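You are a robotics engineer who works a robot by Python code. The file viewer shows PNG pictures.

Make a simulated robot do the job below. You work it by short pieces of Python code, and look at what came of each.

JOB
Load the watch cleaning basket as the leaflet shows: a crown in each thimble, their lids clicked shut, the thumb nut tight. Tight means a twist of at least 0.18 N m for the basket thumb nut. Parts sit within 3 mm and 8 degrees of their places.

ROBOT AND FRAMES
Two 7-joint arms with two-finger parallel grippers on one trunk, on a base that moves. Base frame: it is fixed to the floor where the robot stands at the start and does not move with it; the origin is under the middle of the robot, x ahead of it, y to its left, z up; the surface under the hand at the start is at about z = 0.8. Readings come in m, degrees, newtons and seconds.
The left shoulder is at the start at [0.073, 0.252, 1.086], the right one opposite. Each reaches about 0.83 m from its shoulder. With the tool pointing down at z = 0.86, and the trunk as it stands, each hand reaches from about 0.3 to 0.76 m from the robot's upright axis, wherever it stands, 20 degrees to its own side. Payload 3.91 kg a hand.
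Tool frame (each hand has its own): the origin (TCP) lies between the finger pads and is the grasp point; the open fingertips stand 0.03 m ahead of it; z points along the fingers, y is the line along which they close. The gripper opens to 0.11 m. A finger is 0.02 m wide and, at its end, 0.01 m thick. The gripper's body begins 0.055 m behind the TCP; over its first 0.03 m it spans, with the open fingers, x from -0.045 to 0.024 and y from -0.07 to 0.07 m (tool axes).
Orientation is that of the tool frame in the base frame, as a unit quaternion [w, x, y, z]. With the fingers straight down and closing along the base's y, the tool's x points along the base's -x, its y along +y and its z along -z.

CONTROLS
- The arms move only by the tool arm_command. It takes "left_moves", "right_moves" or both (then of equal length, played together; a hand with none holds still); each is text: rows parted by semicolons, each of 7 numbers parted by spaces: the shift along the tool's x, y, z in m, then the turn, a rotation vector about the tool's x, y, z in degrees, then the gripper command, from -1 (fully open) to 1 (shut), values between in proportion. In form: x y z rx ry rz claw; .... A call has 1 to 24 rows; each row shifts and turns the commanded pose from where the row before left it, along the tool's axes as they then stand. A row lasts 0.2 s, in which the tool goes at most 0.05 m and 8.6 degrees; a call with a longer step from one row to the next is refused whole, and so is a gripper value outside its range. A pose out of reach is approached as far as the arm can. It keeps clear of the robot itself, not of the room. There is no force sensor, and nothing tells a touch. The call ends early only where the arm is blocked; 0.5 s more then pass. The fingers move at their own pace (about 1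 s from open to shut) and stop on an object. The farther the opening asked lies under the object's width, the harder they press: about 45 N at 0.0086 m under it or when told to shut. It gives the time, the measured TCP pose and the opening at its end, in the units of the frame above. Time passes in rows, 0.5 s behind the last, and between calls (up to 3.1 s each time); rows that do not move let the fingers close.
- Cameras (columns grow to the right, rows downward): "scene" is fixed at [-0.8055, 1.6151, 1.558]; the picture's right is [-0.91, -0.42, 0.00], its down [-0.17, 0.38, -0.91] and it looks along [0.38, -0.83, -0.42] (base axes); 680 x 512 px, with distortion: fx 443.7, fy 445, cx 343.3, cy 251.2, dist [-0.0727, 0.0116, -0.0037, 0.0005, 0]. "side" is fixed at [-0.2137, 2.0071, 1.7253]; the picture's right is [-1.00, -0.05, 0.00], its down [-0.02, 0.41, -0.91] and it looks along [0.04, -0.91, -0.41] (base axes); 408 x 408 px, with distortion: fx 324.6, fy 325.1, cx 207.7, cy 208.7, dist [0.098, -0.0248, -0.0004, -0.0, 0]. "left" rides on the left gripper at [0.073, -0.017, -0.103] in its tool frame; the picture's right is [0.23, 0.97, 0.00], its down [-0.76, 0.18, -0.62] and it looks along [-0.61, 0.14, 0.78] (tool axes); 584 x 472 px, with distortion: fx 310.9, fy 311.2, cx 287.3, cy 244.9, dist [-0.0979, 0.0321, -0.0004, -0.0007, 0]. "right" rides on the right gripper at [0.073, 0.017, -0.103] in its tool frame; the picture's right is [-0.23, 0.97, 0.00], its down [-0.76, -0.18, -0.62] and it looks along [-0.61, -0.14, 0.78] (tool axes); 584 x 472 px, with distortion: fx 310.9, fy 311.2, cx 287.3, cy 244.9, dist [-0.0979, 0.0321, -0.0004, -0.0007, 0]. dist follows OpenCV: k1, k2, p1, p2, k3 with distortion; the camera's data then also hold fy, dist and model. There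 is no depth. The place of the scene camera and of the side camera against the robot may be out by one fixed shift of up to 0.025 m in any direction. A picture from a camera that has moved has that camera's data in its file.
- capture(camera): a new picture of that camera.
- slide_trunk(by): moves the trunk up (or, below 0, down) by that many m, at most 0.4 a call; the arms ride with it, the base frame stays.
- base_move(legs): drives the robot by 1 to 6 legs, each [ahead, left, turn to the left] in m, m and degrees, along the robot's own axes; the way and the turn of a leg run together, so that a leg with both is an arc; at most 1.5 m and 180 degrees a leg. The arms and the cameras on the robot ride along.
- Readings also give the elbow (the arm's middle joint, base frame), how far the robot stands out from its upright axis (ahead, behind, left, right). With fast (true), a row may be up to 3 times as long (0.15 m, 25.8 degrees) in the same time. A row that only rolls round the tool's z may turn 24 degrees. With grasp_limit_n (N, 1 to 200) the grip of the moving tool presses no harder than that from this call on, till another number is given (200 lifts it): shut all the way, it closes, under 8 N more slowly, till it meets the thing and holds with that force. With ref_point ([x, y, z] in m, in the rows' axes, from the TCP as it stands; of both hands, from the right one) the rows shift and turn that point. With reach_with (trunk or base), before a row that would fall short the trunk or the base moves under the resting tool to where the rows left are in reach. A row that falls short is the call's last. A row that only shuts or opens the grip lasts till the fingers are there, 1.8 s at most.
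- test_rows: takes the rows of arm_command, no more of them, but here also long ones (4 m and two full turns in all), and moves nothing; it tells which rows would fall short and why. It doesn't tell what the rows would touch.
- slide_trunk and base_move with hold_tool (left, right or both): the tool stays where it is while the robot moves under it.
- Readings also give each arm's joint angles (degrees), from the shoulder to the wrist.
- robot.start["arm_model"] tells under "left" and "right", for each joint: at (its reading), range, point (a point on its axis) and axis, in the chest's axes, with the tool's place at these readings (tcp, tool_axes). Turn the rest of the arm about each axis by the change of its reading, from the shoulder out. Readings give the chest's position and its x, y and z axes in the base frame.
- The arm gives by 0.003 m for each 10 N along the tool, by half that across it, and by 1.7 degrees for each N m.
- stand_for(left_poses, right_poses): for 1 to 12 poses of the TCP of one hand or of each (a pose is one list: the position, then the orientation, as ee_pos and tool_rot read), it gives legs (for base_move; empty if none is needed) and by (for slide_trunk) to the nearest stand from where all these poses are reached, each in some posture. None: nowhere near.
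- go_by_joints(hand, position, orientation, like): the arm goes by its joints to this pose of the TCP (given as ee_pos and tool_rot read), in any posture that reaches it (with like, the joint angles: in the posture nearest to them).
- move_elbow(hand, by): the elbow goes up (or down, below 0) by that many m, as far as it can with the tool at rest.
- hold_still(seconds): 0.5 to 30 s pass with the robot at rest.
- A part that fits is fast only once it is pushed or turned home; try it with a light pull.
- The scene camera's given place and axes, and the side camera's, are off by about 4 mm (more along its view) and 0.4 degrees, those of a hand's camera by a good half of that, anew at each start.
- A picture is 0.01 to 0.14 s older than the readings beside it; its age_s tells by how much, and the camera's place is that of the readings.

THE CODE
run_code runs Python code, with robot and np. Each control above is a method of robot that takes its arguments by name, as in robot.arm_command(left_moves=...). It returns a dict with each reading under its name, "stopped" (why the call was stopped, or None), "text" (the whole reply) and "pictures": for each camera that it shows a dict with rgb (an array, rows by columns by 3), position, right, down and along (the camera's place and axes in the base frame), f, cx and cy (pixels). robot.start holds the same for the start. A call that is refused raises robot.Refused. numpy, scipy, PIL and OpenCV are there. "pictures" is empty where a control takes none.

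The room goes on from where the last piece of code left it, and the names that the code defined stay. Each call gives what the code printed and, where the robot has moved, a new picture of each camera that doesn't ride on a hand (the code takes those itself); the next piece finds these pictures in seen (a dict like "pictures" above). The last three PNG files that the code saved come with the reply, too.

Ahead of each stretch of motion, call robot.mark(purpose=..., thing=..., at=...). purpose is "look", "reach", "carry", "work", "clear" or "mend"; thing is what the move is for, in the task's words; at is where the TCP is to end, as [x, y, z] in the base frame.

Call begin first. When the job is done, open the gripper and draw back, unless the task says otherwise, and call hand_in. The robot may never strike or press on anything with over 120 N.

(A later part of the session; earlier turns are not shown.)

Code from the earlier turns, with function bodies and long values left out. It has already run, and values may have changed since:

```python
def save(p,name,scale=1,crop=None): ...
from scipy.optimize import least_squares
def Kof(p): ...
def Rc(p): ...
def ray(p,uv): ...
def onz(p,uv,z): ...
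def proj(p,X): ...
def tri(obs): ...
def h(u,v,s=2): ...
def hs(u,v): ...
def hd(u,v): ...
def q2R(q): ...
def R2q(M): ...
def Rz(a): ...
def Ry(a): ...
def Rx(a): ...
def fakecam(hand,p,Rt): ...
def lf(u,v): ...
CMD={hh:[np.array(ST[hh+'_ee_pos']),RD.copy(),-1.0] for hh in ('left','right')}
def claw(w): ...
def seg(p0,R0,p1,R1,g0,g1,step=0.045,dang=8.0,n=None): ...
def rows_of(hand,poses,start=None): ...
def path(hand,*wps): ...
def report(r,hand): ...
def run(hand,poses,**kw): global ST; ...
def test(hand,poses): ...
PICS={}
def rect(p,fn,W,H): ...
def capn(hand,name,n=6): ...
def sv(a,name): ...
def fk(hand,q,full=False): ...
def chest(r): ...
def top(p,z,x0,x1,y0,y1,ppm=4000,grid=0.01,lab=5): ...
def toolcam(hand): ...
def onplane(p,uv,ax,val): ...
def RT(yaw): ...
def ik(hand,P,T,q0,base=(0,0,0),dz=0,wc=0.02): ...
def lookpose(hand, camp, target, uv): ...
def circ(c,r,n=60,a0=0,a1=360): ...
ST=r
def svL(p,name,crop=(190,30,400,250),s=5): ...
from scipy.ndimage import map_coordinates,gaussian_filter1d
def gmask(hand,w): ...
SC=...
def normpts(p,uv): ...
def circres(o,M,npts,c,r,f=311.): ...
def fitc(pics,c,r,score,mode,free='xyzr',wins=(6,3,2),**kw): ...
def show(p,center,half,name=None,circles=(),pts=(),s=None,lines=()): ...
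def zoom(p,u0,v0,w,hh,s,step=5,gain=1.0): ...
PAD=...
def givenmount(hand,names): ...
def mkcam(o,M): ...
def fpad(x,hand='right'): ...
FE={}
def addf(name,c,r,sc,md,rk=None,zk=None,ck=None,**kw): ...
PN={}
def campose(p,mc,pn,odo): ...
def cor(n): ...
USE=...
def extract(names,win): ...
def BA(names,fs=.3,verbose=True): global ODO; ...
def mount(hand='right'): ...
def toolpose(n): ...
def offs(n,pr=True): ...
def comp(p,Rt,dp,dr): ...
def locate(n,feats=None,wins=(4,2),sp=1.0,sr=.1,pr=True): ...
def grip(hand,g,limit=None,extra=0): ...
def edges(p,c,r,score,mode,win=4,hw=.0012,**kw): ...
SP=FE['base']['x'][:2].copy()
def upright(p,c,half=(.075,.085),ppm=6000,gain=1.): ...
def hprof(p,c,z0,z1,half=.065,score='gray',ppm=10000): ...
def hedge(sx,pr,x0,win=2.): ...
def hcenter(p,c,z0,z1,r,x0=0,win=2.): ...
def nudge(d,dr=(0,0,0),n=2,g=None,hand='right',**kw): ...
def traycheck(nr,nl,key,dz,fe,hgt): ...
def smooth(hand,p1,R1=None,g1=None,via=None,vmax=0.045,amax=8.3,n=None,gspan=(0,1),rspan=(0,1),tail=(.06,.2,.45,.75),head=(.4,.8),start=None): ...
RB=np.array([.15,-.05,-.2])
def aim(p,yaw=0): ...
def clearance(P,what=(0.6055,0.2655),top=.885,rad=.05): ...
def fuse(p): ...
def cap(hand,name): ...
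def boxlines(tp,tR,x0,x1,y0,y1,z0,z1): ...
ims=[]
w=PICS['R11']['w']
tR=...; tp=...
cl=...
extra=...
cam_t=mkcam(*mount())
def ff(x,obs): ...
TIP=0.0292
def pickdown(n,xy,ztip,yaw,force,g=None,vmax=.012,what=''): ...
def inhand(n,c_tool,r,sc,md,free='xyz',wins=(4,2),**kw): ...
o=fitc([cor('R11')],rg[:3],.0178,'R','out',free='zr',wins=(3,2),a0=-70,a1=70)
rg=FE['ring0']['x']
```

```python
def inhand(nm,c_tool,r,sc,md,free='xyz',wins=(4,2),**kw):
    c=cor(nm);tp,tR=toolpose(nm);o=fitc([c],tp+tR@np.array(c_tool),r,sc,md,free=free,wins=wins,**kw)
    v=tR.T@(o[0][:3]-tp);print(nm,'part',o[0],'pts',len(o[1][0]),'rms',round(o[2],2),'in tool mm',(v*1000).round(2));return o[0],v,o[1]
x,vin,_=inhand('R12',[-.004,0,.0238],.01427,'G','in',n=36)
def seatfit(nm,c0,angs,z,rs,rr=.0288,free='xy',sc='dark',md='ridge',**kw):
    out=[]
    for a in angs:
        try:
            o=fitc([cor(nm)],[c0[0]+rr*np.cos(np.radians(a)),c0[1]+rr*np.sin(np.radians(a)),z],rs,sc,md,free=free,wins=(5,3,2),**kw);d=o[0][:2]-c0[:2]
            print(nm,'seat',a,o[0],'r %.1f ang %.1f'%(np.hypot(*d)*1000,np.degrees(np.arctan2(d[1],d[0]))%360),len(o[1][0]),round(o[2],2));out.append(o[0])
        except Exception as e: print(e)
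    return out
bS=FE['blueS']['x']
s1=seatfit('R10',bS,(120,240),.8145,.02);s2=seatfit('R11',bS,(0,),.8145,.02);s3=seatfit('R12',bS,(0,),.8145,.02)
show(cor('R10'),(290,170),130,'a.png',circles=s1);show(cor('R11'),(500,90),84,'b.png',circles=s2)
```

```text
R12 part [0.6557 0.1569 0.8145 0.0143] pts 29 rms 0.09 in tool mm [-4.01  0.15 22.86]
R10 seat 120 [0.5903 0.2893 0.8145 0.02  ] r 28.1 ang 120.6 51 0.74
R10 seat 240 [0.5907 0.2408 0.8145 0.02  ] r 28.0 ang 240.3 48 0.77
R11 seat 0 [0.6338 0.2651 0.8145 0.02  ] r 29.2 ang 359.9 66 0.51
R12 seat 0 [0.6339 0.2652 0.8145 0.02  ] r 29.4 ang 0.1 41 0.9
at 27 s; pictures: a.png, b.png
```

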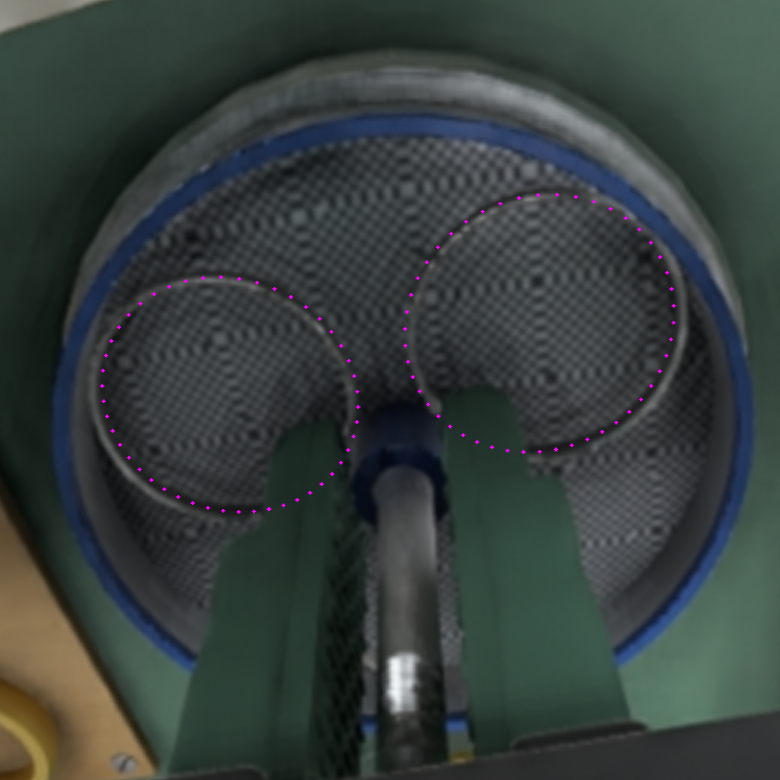

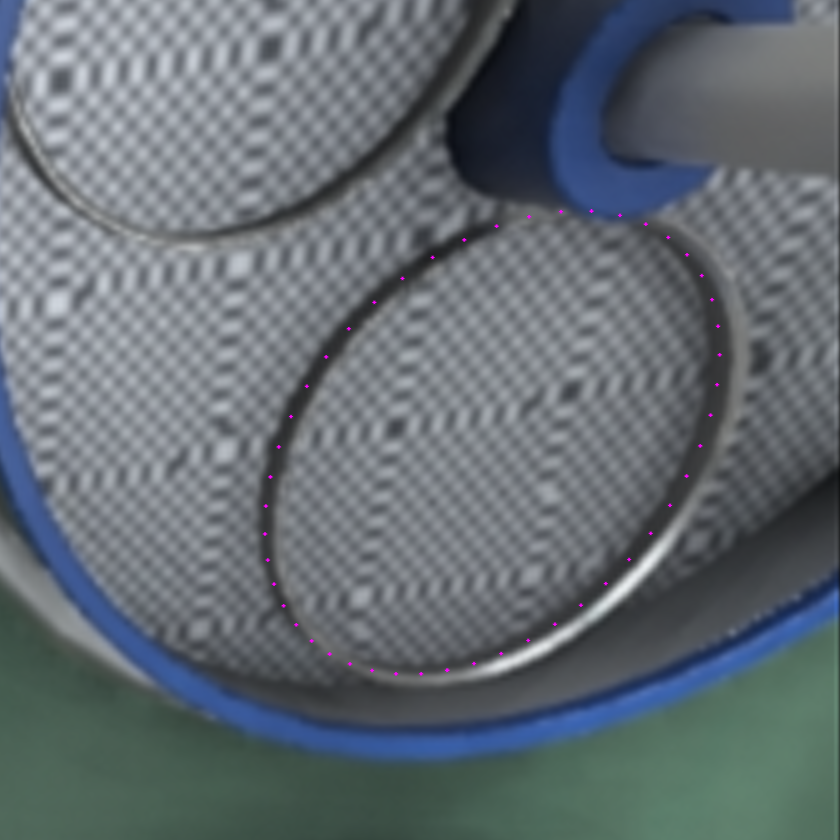

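```python
BIAS=np.array([.0002,.0007,0]);RB=np.array([.05,0,-.15])
def seatxy(c0,a,rr=.029): return np.array(c0[:2])+rr*np.array([np.cos(np.radians(a)),np.sin(np.radians(a))])
def tcpfor(pt,v,yaw): return np.array(pt)-RT(yaw)@np.array(v)
def pathcheck(P,v=None,rpart=0,w=None,top=.886):
    """least horizontal gap from the spindle to fingers and held part, for points below the spindle's top"""
    best=9;prev=CMD['right']
    for q in P:
        for t in np.linspace(0,1,6):
            p=prev[0]*(1-t)+q[0]*t;Rm=q[1] if t>.5 else prev[1];ww=w or (1-q[2])*.055
            if p[2]-.036>top: continue
            d=Rm.T@(np.r_[SP,p[2]]-p)
            gx=max(abs(d[0])-.0105,0);ay=abs(d[1]);gy=max(ww/2-ay,ay-ww/2-.014,0);best=min(best,np.hypot(gx,gy)-.004)
            if v is not None: best=min(best,np.hypot(*(d-v)[:2])-rpart-.004)
        prev=q
    print('rows',len(P),'least gap to spindle mm',round(best*1000,1));return best
SP=np.array([.6046,.2655])
pt=tcpfor(np.r_[seatxy(bS,.3),.8455],vin,0);ph,Rh=aim(pt,0);p0=CMD['right'][0]
P=smooth('right',ph,Rh,via=[p0+[0,0,.055],[.65,.262,.89]],vmax=.035);pathcheck(P,vin,.018,.036);print([q[0].round(3) for q in P])
robot.mark(purpose='carry',thing='first brass ring',at=[round(pt[0],4),round(pt[1],4),.846])
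r=run('right',P)
capn('right','R13',3);locate('R13','blueS scr0 thim0 lid0 scr1');x,vin,_=inhand('R13',vin,.01427,'G','in',n=36)
print('off seat',(x[:2]-seatxy(bS,.3))*1000)
save(PICS['R13'],'R13.png',2.5,(0,0,584,340))
```

```text
rows 8 least gap to spindle mm 6.7
[array([0.652, 0.159, 0.85 ]), array([0.651, 0.173, 0.869]), array([0.649, 0.2  , 0.88 ]), array([0.645, 0.23 , 0.883]), array([0.64 , 0.251, 0.879]), array([0.634, 0.262, 0.874]), array([0.631, 0.264, 0.87 ]), array([0.629, 0.264, 0.868])]
right t=28.4 pos [0.63   0.2653 0.8692] err mm [0.7 0.8 0.8] rot err [-0.18  0.11  0.19] w 0.035 stopped None q [120.0, 0.8, -94.5, 88.1, -90.3, 85.7, -93.0]
R13 pn [-0.31  0.14 -0.54 -0.03 -0.    0.01] sd [0.15 0.11 0.11 0.04 0.05 0.02] {'blueS': (47, 0.16), 'scr0': (24, 0.2), 'thim0': (36, 0.11), 'lid0': (25, 0.11), 'scr1': (17, 0.24)}
R13 tool [0.6299 0.2652 0.8682] minus cmd [ 0.55  0.73 -0.2 ] rot [-0.09  0.15  0.21] minus ee [-0.12 -0.11 -1.04]
R13 part [0.6335 0.2654 0.8459 0.0143] pts 24 rms 0.11 in tool mm [-3.66  0.22 22.26]
off seat [-0.0553  0.066 ]
at 28 s; pictures: scene, side, R13.png
```

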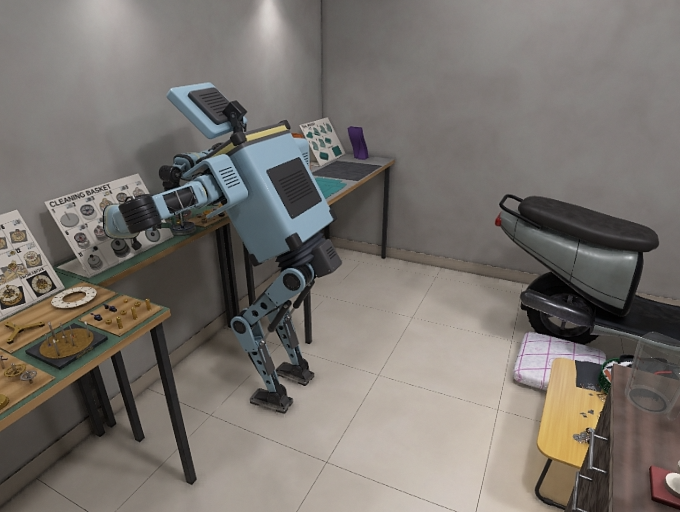

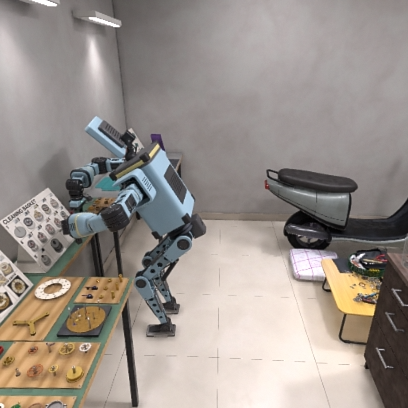

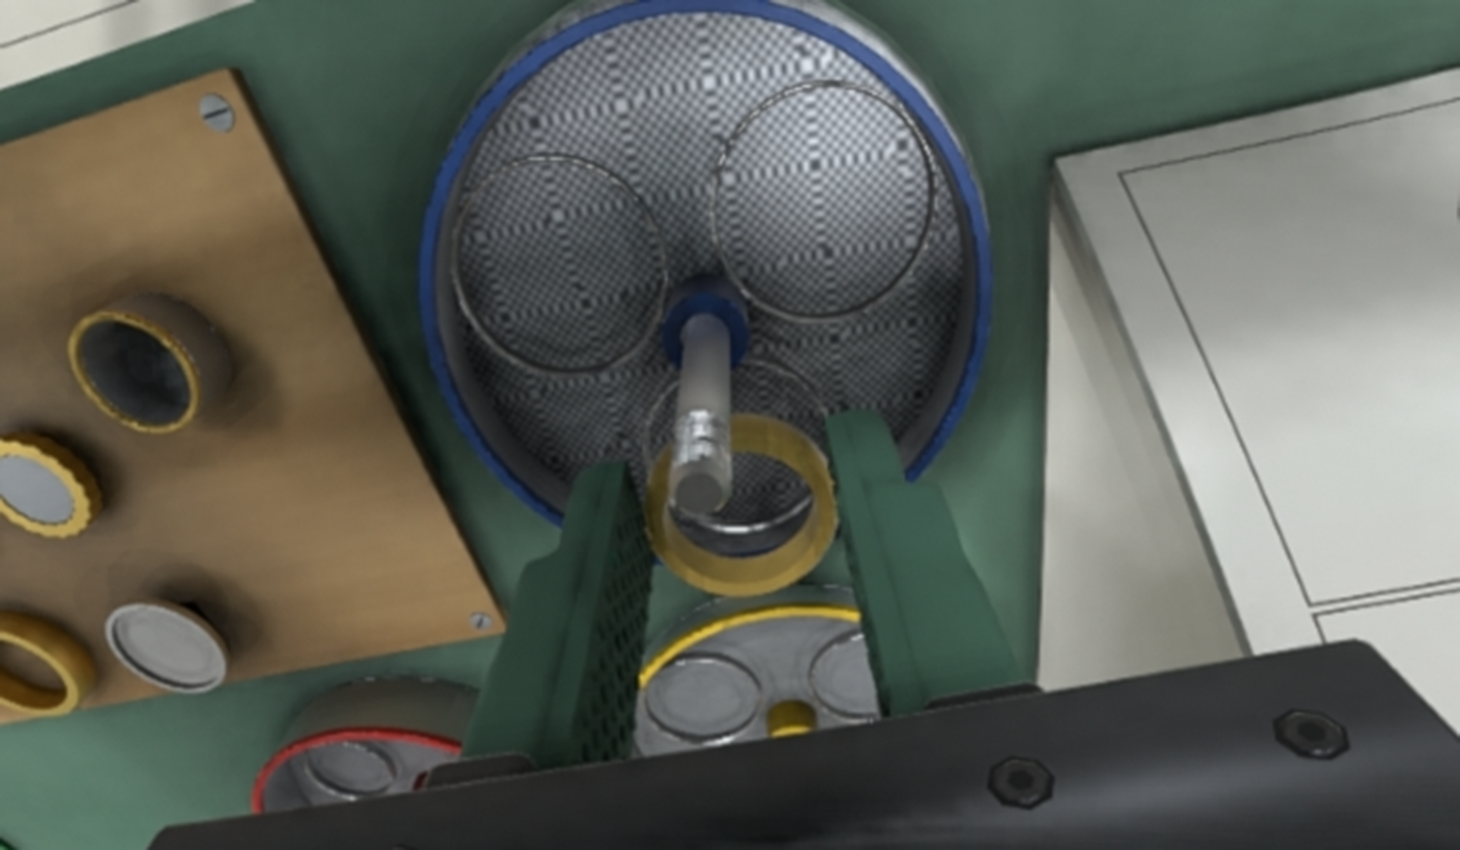

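```python
def placedown(nm,part_xy,goal_xy,ztcp,wopen=None,vmax=.01):
    tp,tR=toolpose(nm);p0,Rm,g=CMD['right'];p=p0+np.r_[np.array(goal_xy)-np.array(part_xy),ztcp-tp[2]]
    P=smooth('right',p,via=[[p[0],p[1],p0[2]-.2*(p0[2]-p[2])]],vmax=vmax,tail=(.12,.4),head=(.6,))
    if wopen: P+=[(p,Rm,claw(wopen))]
    return run('right',P)
r=placedown('R13',x[:2],seatxy(bS,.3),0.8464,.041)
capn('right','R14',3);locate('R14','blueS scr0 thim0 lid0 scr1');x,v_,_=inhand('R14',vin,.01427,'G','in',n=36);print('off seat',(x[:2]-seatxy(bS,.3))*1000)
save(PICS['R14'],'R14.png',2.5,(0,0,584,340))
c=cor('R13');o=fitc([c],[SP[0],SP[1],.885],.0032,'gray','in',free='xyr',n=24,wins=(3,2),a0=90,a1=270,usemask=False);print(o[0],o[2]);show(c,[SP[0],SP[1],.885],25,'a.png',circles=[[SP[0],SP[1],.885,.0037]],pts=o[1])
```

```text
right t=29.9 pos [0.6308 0.2661 0.8474] err mm [1.4 1.7 0.8] rot err [-0.06  0.11  0.19] w 0.0412 stopped None q [118.2, 0.6, -96.0, 87.6, -92.1, 84.0, -93.1]
R14 pn [-0.74 -0.89 -0.51  0.04 -0.11 -0.08] sd [0.21 0.2  0.12 0.07 0.08 0.04] {'blueS': (53, 0.42), 'scr0': (24, 0.22), 'thim0': (27, 0.23)}
R14 tool [0.6299 0.2648 0.8469] minus cmd [0.57 0.41 0.3 ] rot [-0.05 -0.02  0.14] minus ee [-0.85 -1.3  -0.5 ]
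R14 part [0.6338 0.2653 0.8228 0.0143] pts 21 rms 0.11 in tool mm [-3.85  0.56 24.13]
off seat [0.2718 0.035 ]
[0.6046 0.2656 0.885  0.0029] 0.11818917503604078
at 30 s; pictures: scene, side, R14.png, a.png
```

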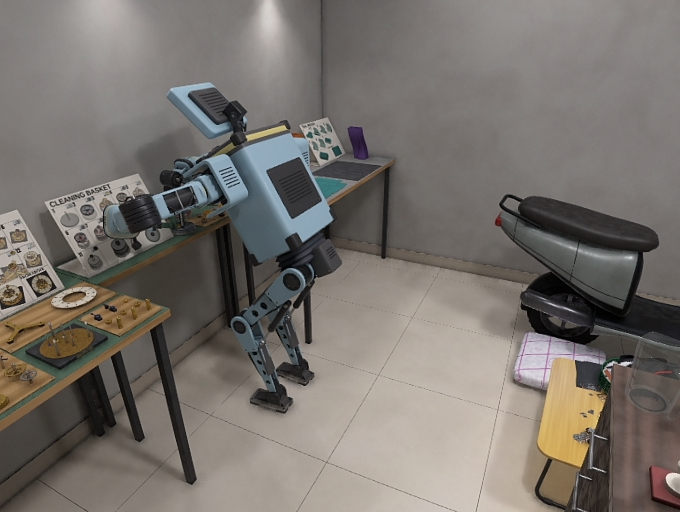

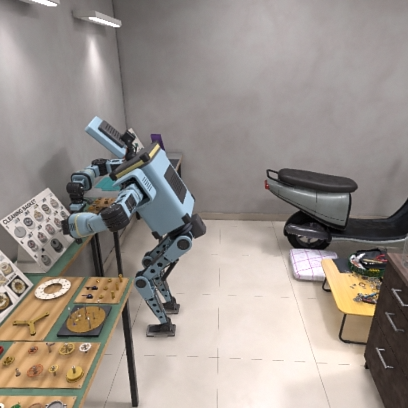

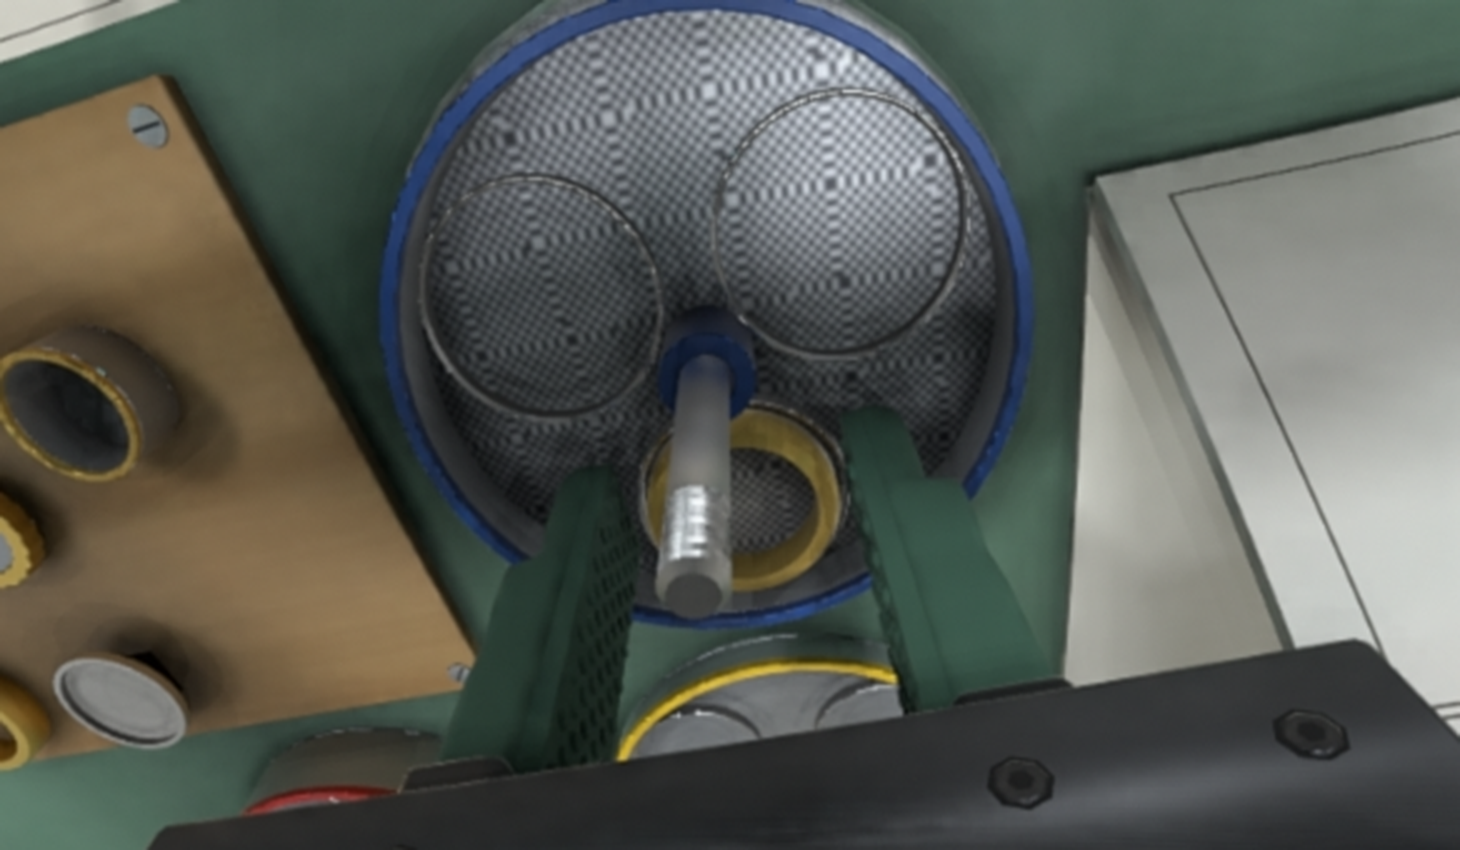

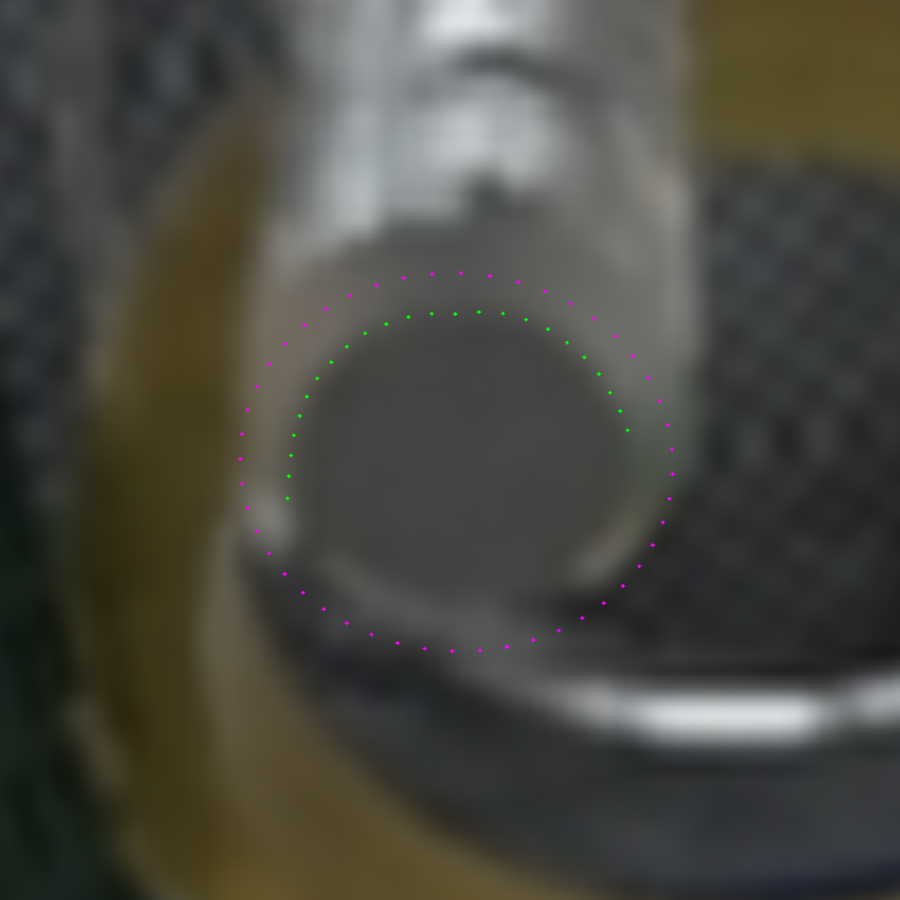

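```python
def leave(to,yaw,w,up=.018,via=None,what='',left='',zend=None,vmax=.045,rspan=(0.0,.9),gspan=(.1,.8),dry=False):
    p,Rm,g=CMD['right'];ph,Rh=aim(to,yaw)
    P0=[(p+[0,0,up*.35],Rm,g),(p+[0,0,up],Rm,g)]
    P=P0+smooth('right',ph,Rh,claw(w),via=via,start=P0[-1],head=(.6,),vmax=vmax,rspan=rspan,gspan=gspan)
    gap=pathcheck(P);print([q[0].round(3).tolist() for q in P])
    if dry: return P
    assert gap>.003
    robot.mark(purpose='reach',thing=what,at=[round(to[0],4),round(to[1],4),round(zend or to[2],4)])
    return run('right',P)
rg=FE['ring1']['x']
r=leave([rg[0]+.004,rg[1],.860],0,.048,via=[[.64,.262,.89],[.66,.06,.89]],what='second brass ring',zend=.838)
capn('right','R15',3);locate('R15','red grn thim1 thim2 lid0 lid1 ring1 ring2');save(PICS['R15'],'R15.png',2.5,(0,0,584,340))
```

```text
rows 11 least gap to spindle mm 16.0
[[0.629, 0.264, 0.853], [0.629, 0.264, 0.865], [0.636, 0.246, 0.876], [0.642, 0.209, 0.881], [0.647, 0.171, 0.883], [0.652, 0.132, 0.882], [0.656, 0.094, 0.879], [0.658, 0.066, 0.873], [0.66, 0.05, 0.867], [0.66, 0.044, 0.862], [0.66, 0.043, 0.86]]
right t=32.4 pos [0.6614 0.0434 0.8603] err mm [1.4 0.7 0.3] rot err [-0.07  0.34 -0.26] w 0.048 stopped None q [120.3, 36.5, -96.4, 108.3, -92.0, 83.8, -108.0]
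R15 pn [ 0.04 -0.43 -0.33  0.05  0.16 -0.04] sd [0.1  0.07 0.06 0.02 0.04 0.01] {'red': (28, 0.23), 'grn': (26, 0.24), 'thim1': (36, 0.11), 'thim2': (28, 0.22), 'lid0': (36, 0.26), 'lid1': (36, 0.39), 'ring1': (36, 0.09), 'ring2': (36, 0.13)}
R15 tool [0.661  0.0428 0.8596] minus cmd [ 1.    0.11 -0.45] rot [ 0.19  0.45 -0.26] minus ee [-0.42 -0.56 -0.75]
at 32 s; pictures: scene, side, R15.png
```

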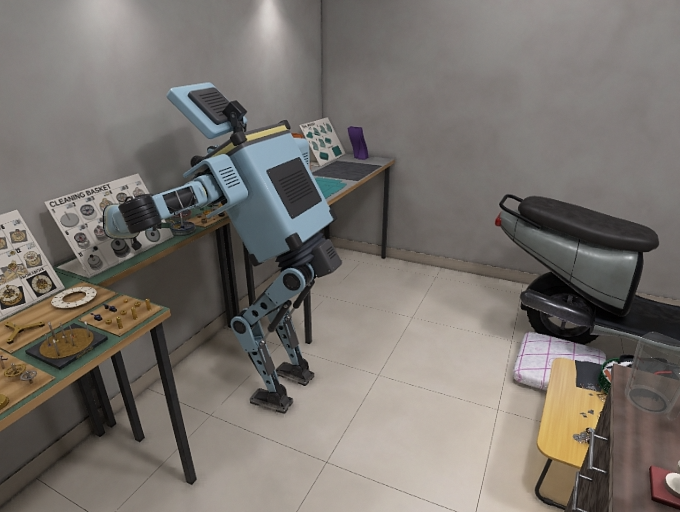

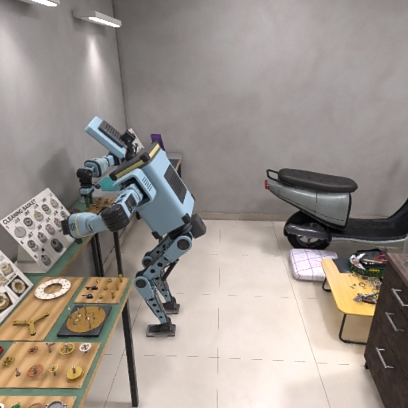

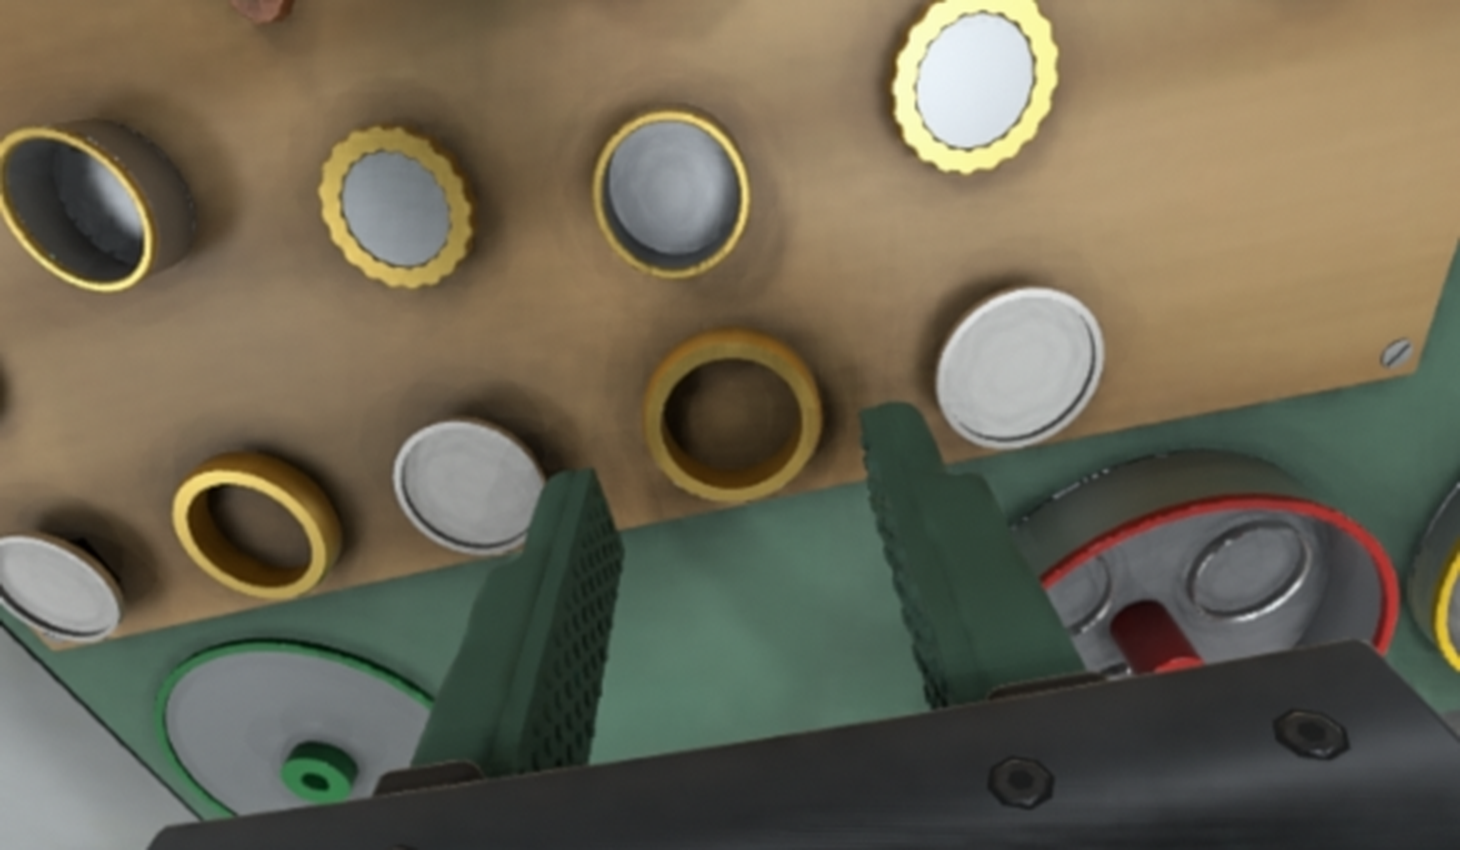

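```python
r=pickdown('R15',[rg[0]+.004,rg[1]],0.8085,0,15,what='second brass ring')
capn('right','R16',3);locate('R16','red grn thim1 lid0 lid1 ring2');x,vin,_=inhand('R16',[.004,0,.023],.01427,'G','in',n=36);zpick=toolpose('R16')[0][2]
assert abs(r['right_width']-.035)<.002
def carry(part_to,v,yaw,via,rpart,what,zend,rspan=(.05,.93),vmax=.04,dry=False,lift=.01):
    pt=tcpfor(part_to,v,yaw);ph,Rh=aim(pt,yaw);p0,Rm,g=CMD['right']
    P0=[(p0+[0,0,lift],Rm,g)]
    P=P0+smooth('right',ph,Rh,via=via,vmax=vmax,rspan=rspan,start=P0[-1],head=(.6,));gap=pathcheck(P,v,rpart,ST['right_width']);print([q[0].round(3).tolist() for q in P])
    t=robot.test_rows(right_moves=rows_of('right',P[:24]))['text'];print(t)
    if dry: return P
    assert gap>.003 and 'every row' in t
    robot.mark(purpose='carry',thing=what,at=[round(pt[0],4),round(pt[1],4),round(zend,4)])
    return run('right',P)
p0=CMD['right'][0]
r=carry(np.r_[seatxy(bS,240.3),.8455],vin,60,[p0+[0,0,.055],[.58,.20,.885]],.018,'second brass ring',.846)
capn('right','R17',3);locate('R17','blueS scr0 yel');x,vin,_=inhand('R17',vin,.01427,'G','in',n=36)
print('off seat',(x[:2]-seatxy(bS,240.3))*1000)
save(PICS['R17'],'R17.png',2.5,(0,0,584,340))
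```

```text
right t=34.3 pos [0.6594 0.0465 0.8392] err mm [0.2 3.2 1.1] rot err [0.12 0.11 0.02] w 0.0353 stopped None q [118.2, 36.0, -97.6, 108.2, -94.9, 82.1, -107.6]
R16 pn [ 0.66 -1.07 -0.16  0.02  0.29  0.02] sd [0.09 0.06 0.07 0.02 0.04 0.01] {'red': (23, 0.1), 'grn': (22, 0.21), 'thim1': (36, 0.14), 'lid0': (36, 0.44), 'lid1': (36, 0.42), 'ring2': (36, 0.12)}
R16 tool [0.6597 0.045  0.8379] minus cmd [ 0.51  1.72 -0.29] rot [0.03 0.24 0.16] minus ee [ 0.28 -1.45 -1.34]
R16 part [0.6558 0.0451 0.8144 0.0143] pts 29 rms 0.08 in tool mm [ 3.93  0.14 23.45]
rows 13 least gap to spindle mm 8.0
[[0.659, 0.043, 0.848], [0.656, 0.049, 0.861], [0.647, 0.069, 0.873], [0.637, 0.091, 0.878], [0.627, 0.114, 0.881], [0.617, 0.137, 0.882], [0.608, 0.16, 0.881], [0.6, 0.184, 0.88], [0.594, 0.207, 0.877], [0.591, 0.226, 0.874], [0.591, 0.237, 0.871], [0.592, 0.241, 0.869], [0.592, 0.243, 0.869]]
every row is in reach
right t=37.3 pos [0.5929 0.2428 0.8683] err mm [ 0.9  0.2 -0.6] rot err [-0.01  0.1  -0.15] w 0.0353 stopped None q [120.3, 5.4, -94.5, 100.0, -91.1, 85.6, -145.4]
R17 pn [-1.21 -0.11 -0.9   0.06 -0.08 -0.01] sd [0.13 0.25 0.17 0.09 0.05 0.02] {'blueS': (38, 0.38), 'scr0': (21, 0.2), 'yel': (24, 0.11)}
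R17 tool [0.592  0.2426 0.8672] minus cmd [-0.07  0.01 -1.73] rot [ 0.22 -0.13  0.03] minus ee [-0.92 -0.19 -1.08]
R17 part [0.5897 0.2391 0.8444 0.0143] pts 24 rms 0.09 in tool mm [ 4.28  0.22 22.77]
off seat [-0.4555 -0.8895]
at 37 s; pictures: scene, side, R17.png
```

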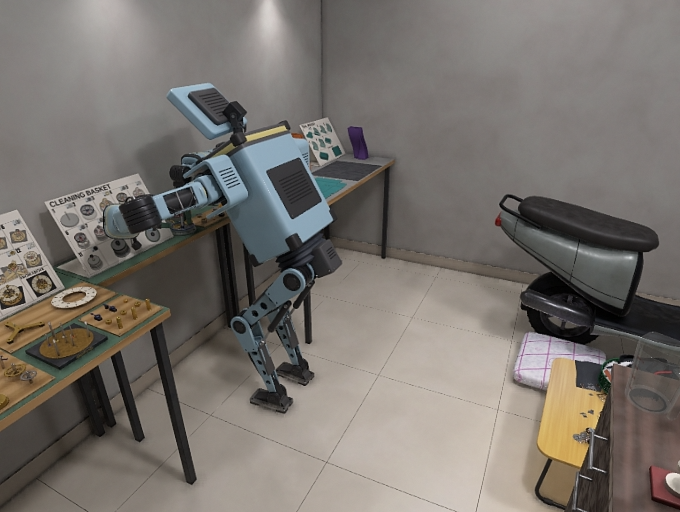

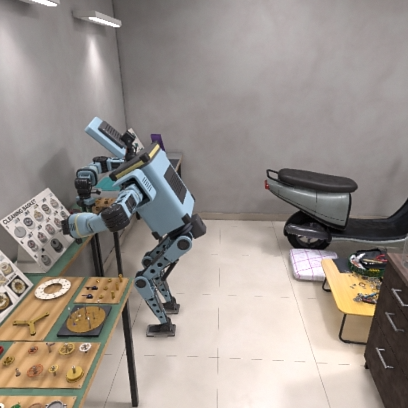

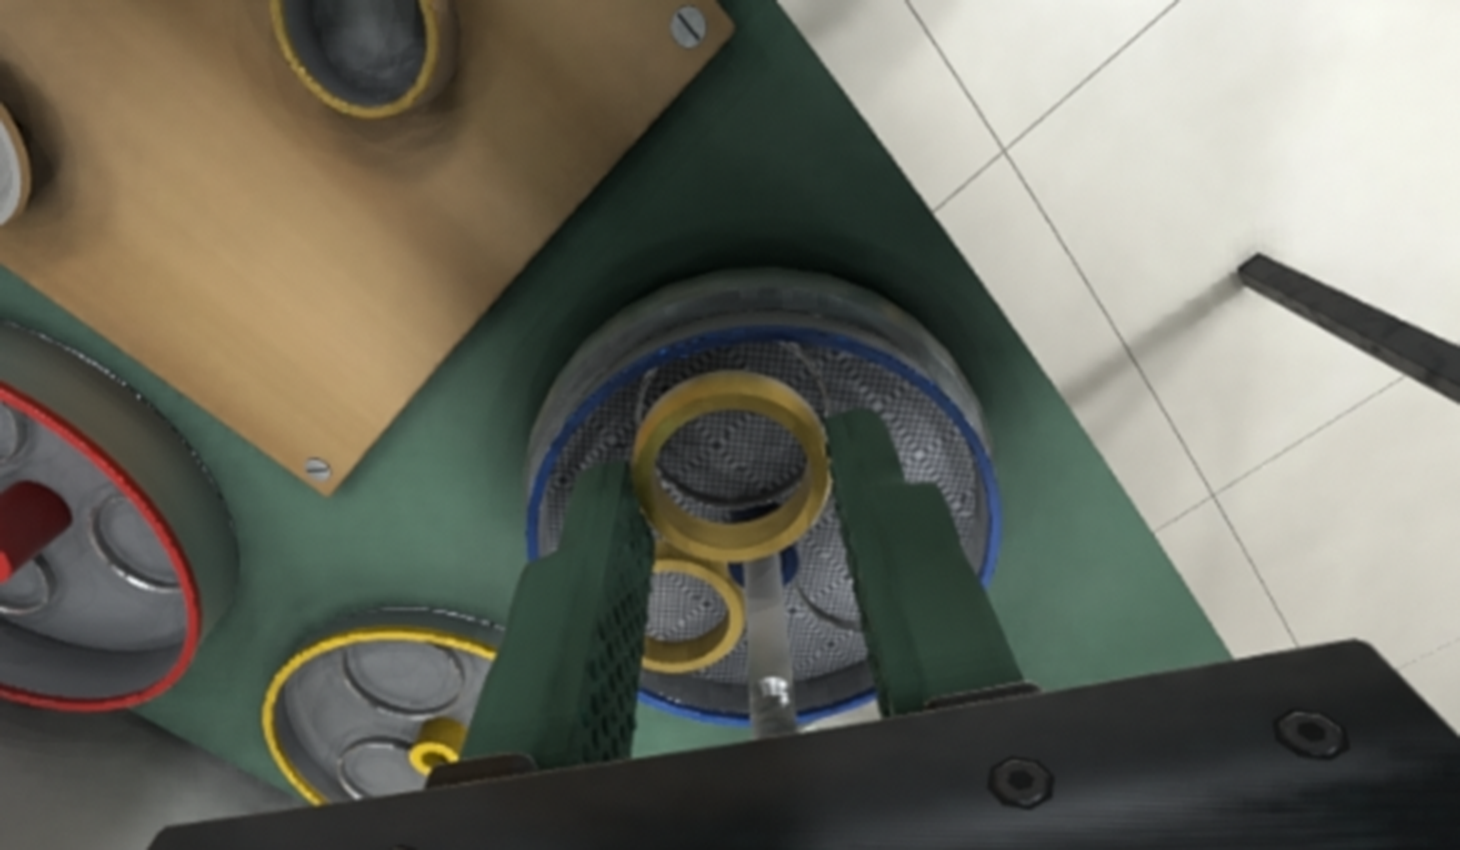

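```python
locate('R17','blueS scr0 scr1 yel red thim0 yelhub');x,vin,_=inhand('R17',vin,.01427,'G','in',n=36)
print('off seat',(x[:2]-seatxy(bS,240.3))*1000)
r=placedown('R17',x[:2],seatxy(bS,240.3),zpick+.0086,.041)
capn('right','R18',3);locate('R18','blueS scr0 scr1 yel red thim0');x,v_,_=inhand('R18',vin,.01427,'G','in',n=36);print('off seat',(x[:2]-seatxy(bS,240.3))*1000)
save(PICS['R18'],'R18.png',2.5,(0,0,584,340))
```

```text
R17 pn [-0.71  0.17 -0.65 -0.05  0.1  -0.06] sd [0.11 0.21 0.12 0.07 0.04 0.02] {'blueS': (38, 0.43), 'scr0': (21, 0.2), 'scr1': (24, 0.25), 'yel': (24, 0.4), 'red': (32, 0.16), 'thim0': (20, 0.26)}
R17 tool [0.5922 0.2427 0.8672] minus cmd [ 0.18  0.06 -1.73] rot [ 0.11  0.05 -0.02] minus ee [-0.67 -0.14 -1.08]
R17 part [0.5899 0.2391 0.8443 0.0143] pts 24 rms 0.08 in tool mm [ 4.2   0.2  22.93]
off seat [-0.2218 -0.8224]
right t=38.6 pos [0.5925 0.2432 0.8484] err mm [ 0.2 -0.2  0.2] rot err [-0.01  0.1  -0.15] w 0.0412 stopped None q [119.3, 5.0, -96.8, 99.4, -92.5, 83.4, -145.3]
R18 pn [-0.18  0.6  -1.14  0.    0.02  0.07] sd [0.08 0.19 0.1  0.08 0.04 0.02] {'blueS': (33, 0.48), 'scr0': (17, 0.22), 'scr1': (24, 0.18), 'yel': (18, 0.47), 'red': (25, 0.2), 'thim0': (18, 0.23)}
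R18 tool [0.5921 0.2437 0.8472] minus cmd [-0.18  0.24 -1.  ] rot [ 0.02  0.13 -0.02] minus ee [-0.41  0.46 -1.2 ]
R18 part [0.5898 0.2403 0.8226 0.0143] pts 36 rms 0.1 in tool mm [ 4.03  0.22 24.61]
off seat [-0.3182  0.3042]
at 39 s; pictures: scene, side, R18.png
```

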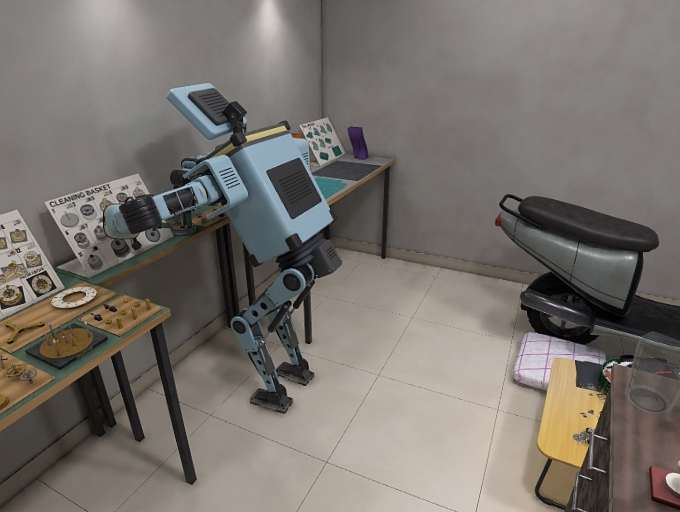

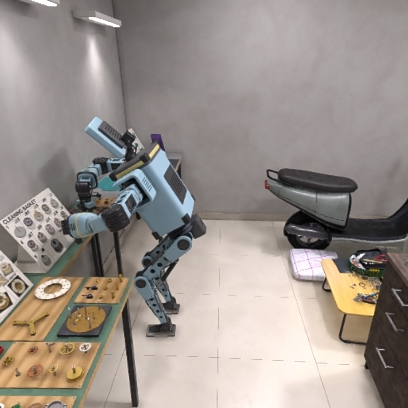

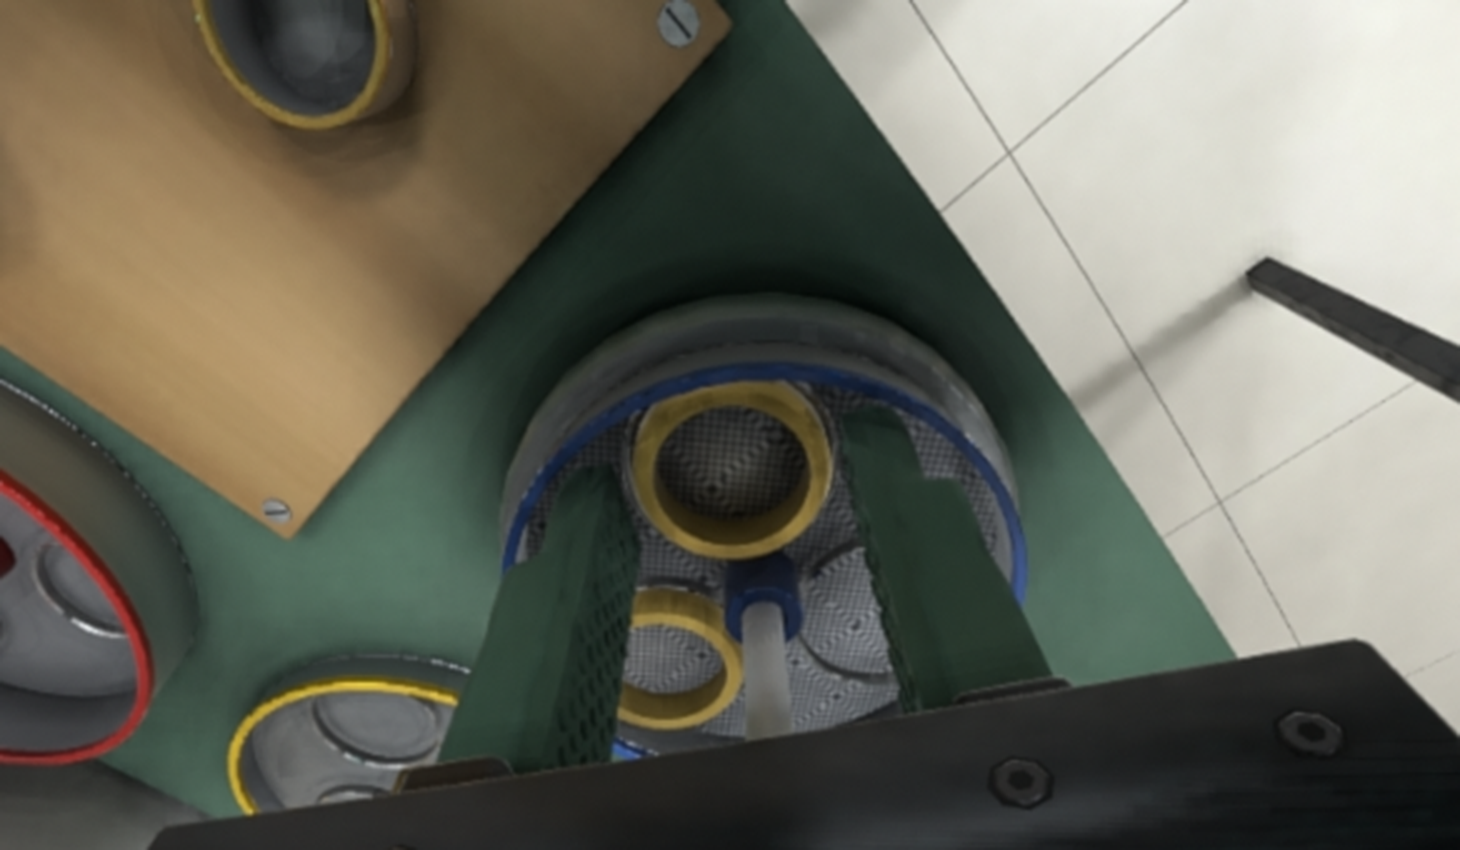

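```python
rg=FE['ring2']['x'];BIAS=np.array([.0005,.001,0])
r=leave([rg[0]+.004,rg[1],.860],0,.048,via=[[.585,.225,.89],[.66,-.05,.89]],what='third brass ring',zend=.838)
capn('right','R19',3);locate('R19','grn thim1 thim2 lid1 lid2 ring2 scr3');save(PICS['R19'],'R19.png',2.5,(0,0,584,340))
```

```text
rows 13 least gap to spindle mm 21.0
[[0.592, 0.243, 0.854], [0.592, 0.243, 0.866], [0.594, 0.221, 0.875], [0.601, 0.181, 0.88], [0.61, 0.142, 0.883], [0.62, 0.102, 0.883], [0.629, 0.062, 0.883], [0.639, 0.023, 0.881], [0.648, -0.017, 0.877], [0.655, -0.046, 0.872], [0.659, -0.063, 0.866], [0.66, -0.07, 0.862], [0.66, -0.071, 0.86]]
right t=42.0 pos [ 0.659  -0.0708  0.8587] err mm [-0.8  0.7 -1.3] rot err [ 0.05 -0.11  0.19] w 0.0492 stopped None q [121.6, 54.0, -97.7, 112.4, -92.3, 83.3, -121.7]
R19 pn [ 0.48 -0.6   0.52  0.01  0.26 -0.08] sd [0.14 0.11 0.06 0.04 0.05 0.02] {'grn': (16, 0.31), 'thim1': (16, 0.17), 'thim2': (18, 0.07), 'lid1': (25, 0.4), 'lid2': (36, 0.24), 'ring2': (36, 0.33), 'scr3': (24, 0.11)}
R19 tool [ 0.659  -0.0717  0.859 ] minus cmd [-0.74 -0.22 -0.99] rot [0.13 0.1  0.03] minus ee [ 0.04 -0.89  0.31]
at 42 s; pictures: scene, side, R19.png
```

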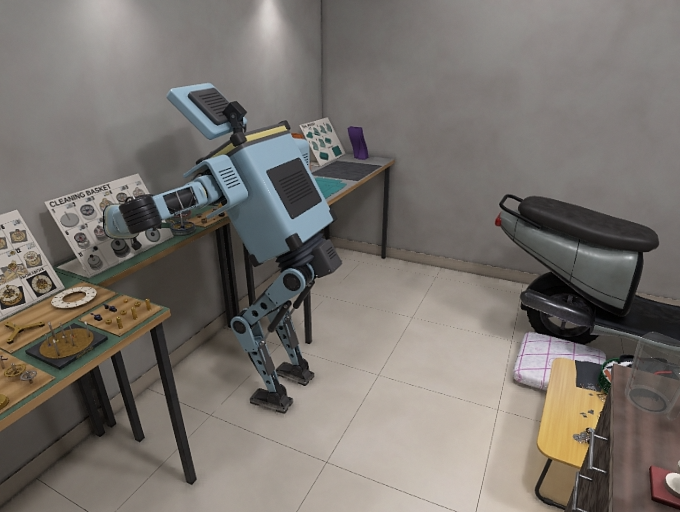

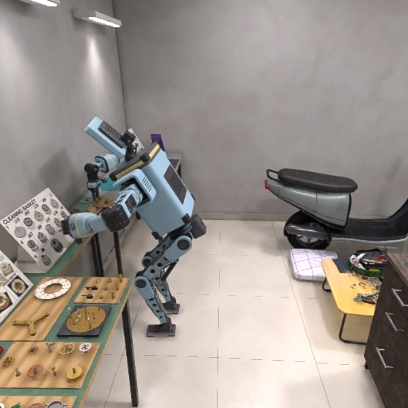

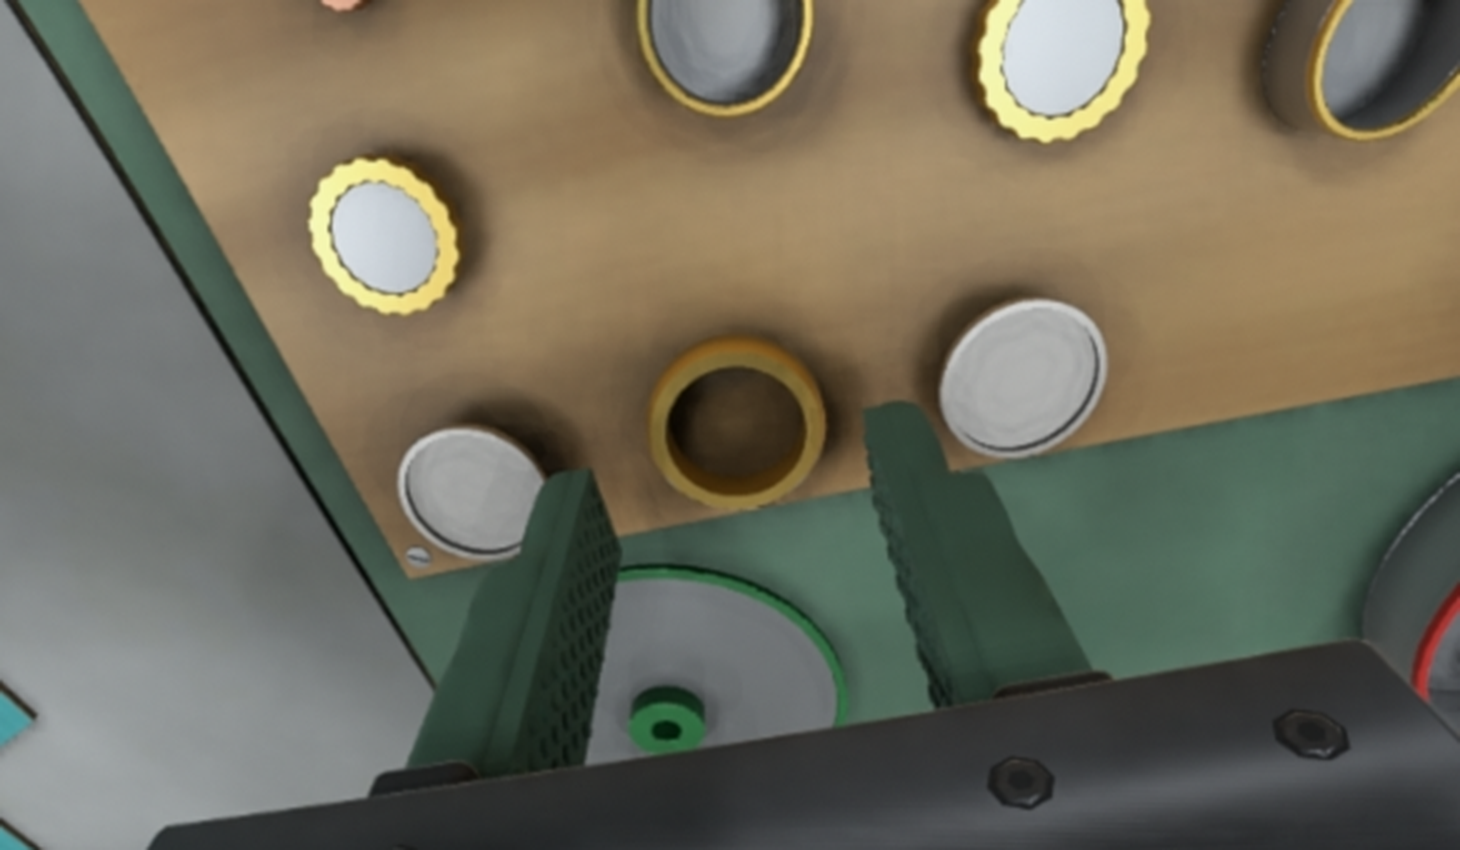

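```python
def pickdown(n,xy,ztip,yaw,force,g=None,vmax=.012,what='',close=True,blend=.5):
    dp,dr=offs(n,False);dp=dp*(1-blend)+BIAS*blend;p,Rg=comp([xy[0],xy[1],ztip+TIP],RT(yaw),dp,dr*.5+RB*.5);p0=CMD['right'][0]
    P=smooth('right',p,Rg,g,via=[[p[0],p[1],p0[2]-.25*(p0[2]-p[2])]],vmax=vmax,tail=(.15,.5),head=(.6,))
    if close: P+=[(p,Rg,1.0)]
    robot.mark(purpose='reach',thing=what,at=p.round(4).tolist())
    return run('right',P,grasp_limit_n=force)
r=pickdown('R19',[rg[0]+.004,rg[1]],0.8085,0,15,what='third brass ring')
capn('right','R20',3);locate('R20','grn thim1 thim2 lid1 lid2 scr3');x,vin,_=inhand('R20',[.004,0,.023],.01427,'G','in',n=36);zpick=toolpose('R20')[0][2]
p0=CMD['right'][0]
P=carry(np.r_[seatxy(bS,120.3),.8455],vin,-60,[p0+[0,0,.06],[.56,.15,.89],[.525,.305,.89]],.018,'third brass ring',.846,dry=True,vmax=.045)
P=carry(np.r_[seatxy(bS,120.3),.8455],vin,-60,[p0+[0,0,.07],[.585,.27,.98],[.585,.305,.97]],.018,'third brass ring',.846,dry=True,vmax=.045)
```

```text
right t=44.2 pos [ 0.6598 -0.0717  0.8369] err mm [-0.6 -0.8 -1.3] rot err [0.09 0.05 0.28] w 0.0349 stopped None q [119.1, 53.3, -98.5, 111.4, -94.5, 81.3, -121.7]
R20 pn [ 0.64 -0.13 -0.07  0.06  0.29 -0.01] sd [0.09 0.08 0.05 0.03 0.04 0.02] {'grn': (8, 0.14), 'thim1': (8, 0.14), 'thim2': (17, 0.05), 'lid1': (23, 0.46), 'lid2': (36, 0.34), 'scr3': (24, 0.15)}
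R20 tool [ 0.6602 -0.0708  0.8364] minus cmd [-0.19  0.03 -1.75] rot [0.11 0.44 0.16] minus ee [ 0.42  0.86 -0.46]
R20 part [ 0.6558 -0.0707  0.8144  0.0143] pts 29 rms 0.09 in tool mm [ 4.3   0.13 22.07]
rows 14 least gap to spindle mm 6.1
[[0.66, -0.071, 0.848], [0.654, -0.057, 0.866], [0.639, -0.021, 0.877], [0.624, 0.016, 0.883], [0.61, 0.054, 0.886], [0.596, 0.092, 0.888], [0.584, 0.131, 0.888], [0.573, 0.17, 0.888], [0.564, 0.21, 0.886], [0.56, 0.25, 0.883], [0.567, 0.279, 0.877], [0.582, 0.287, 0.871], [0.589, 0.286, 0.868], [0.591, 0.285, 0.868]]
every row is in reach
rows 14 least gap to spindle mm 5.3
[[0.66, -0.071, 0.848], [0.657, -0.057, 0.87], [0.649, -0.018, 0.892], [0.64, 0.023, 0.908], [0.631, 0.065, 0.921], [0.622, 0.107, 0.932], [0.613, 0.151, 0.941], [0.605, 0.194, 0.947], [0.596, 0.239, 0.947], [0.59, 0.279, 0.931], [0.59, 0.289, 0.899], [0.591, 0.287, 0.879], [0.591, 0.286, 0.87], [0.591, 0.285, 0.868]]
every row is in reach
at 44 s; pictures: scene, side
```

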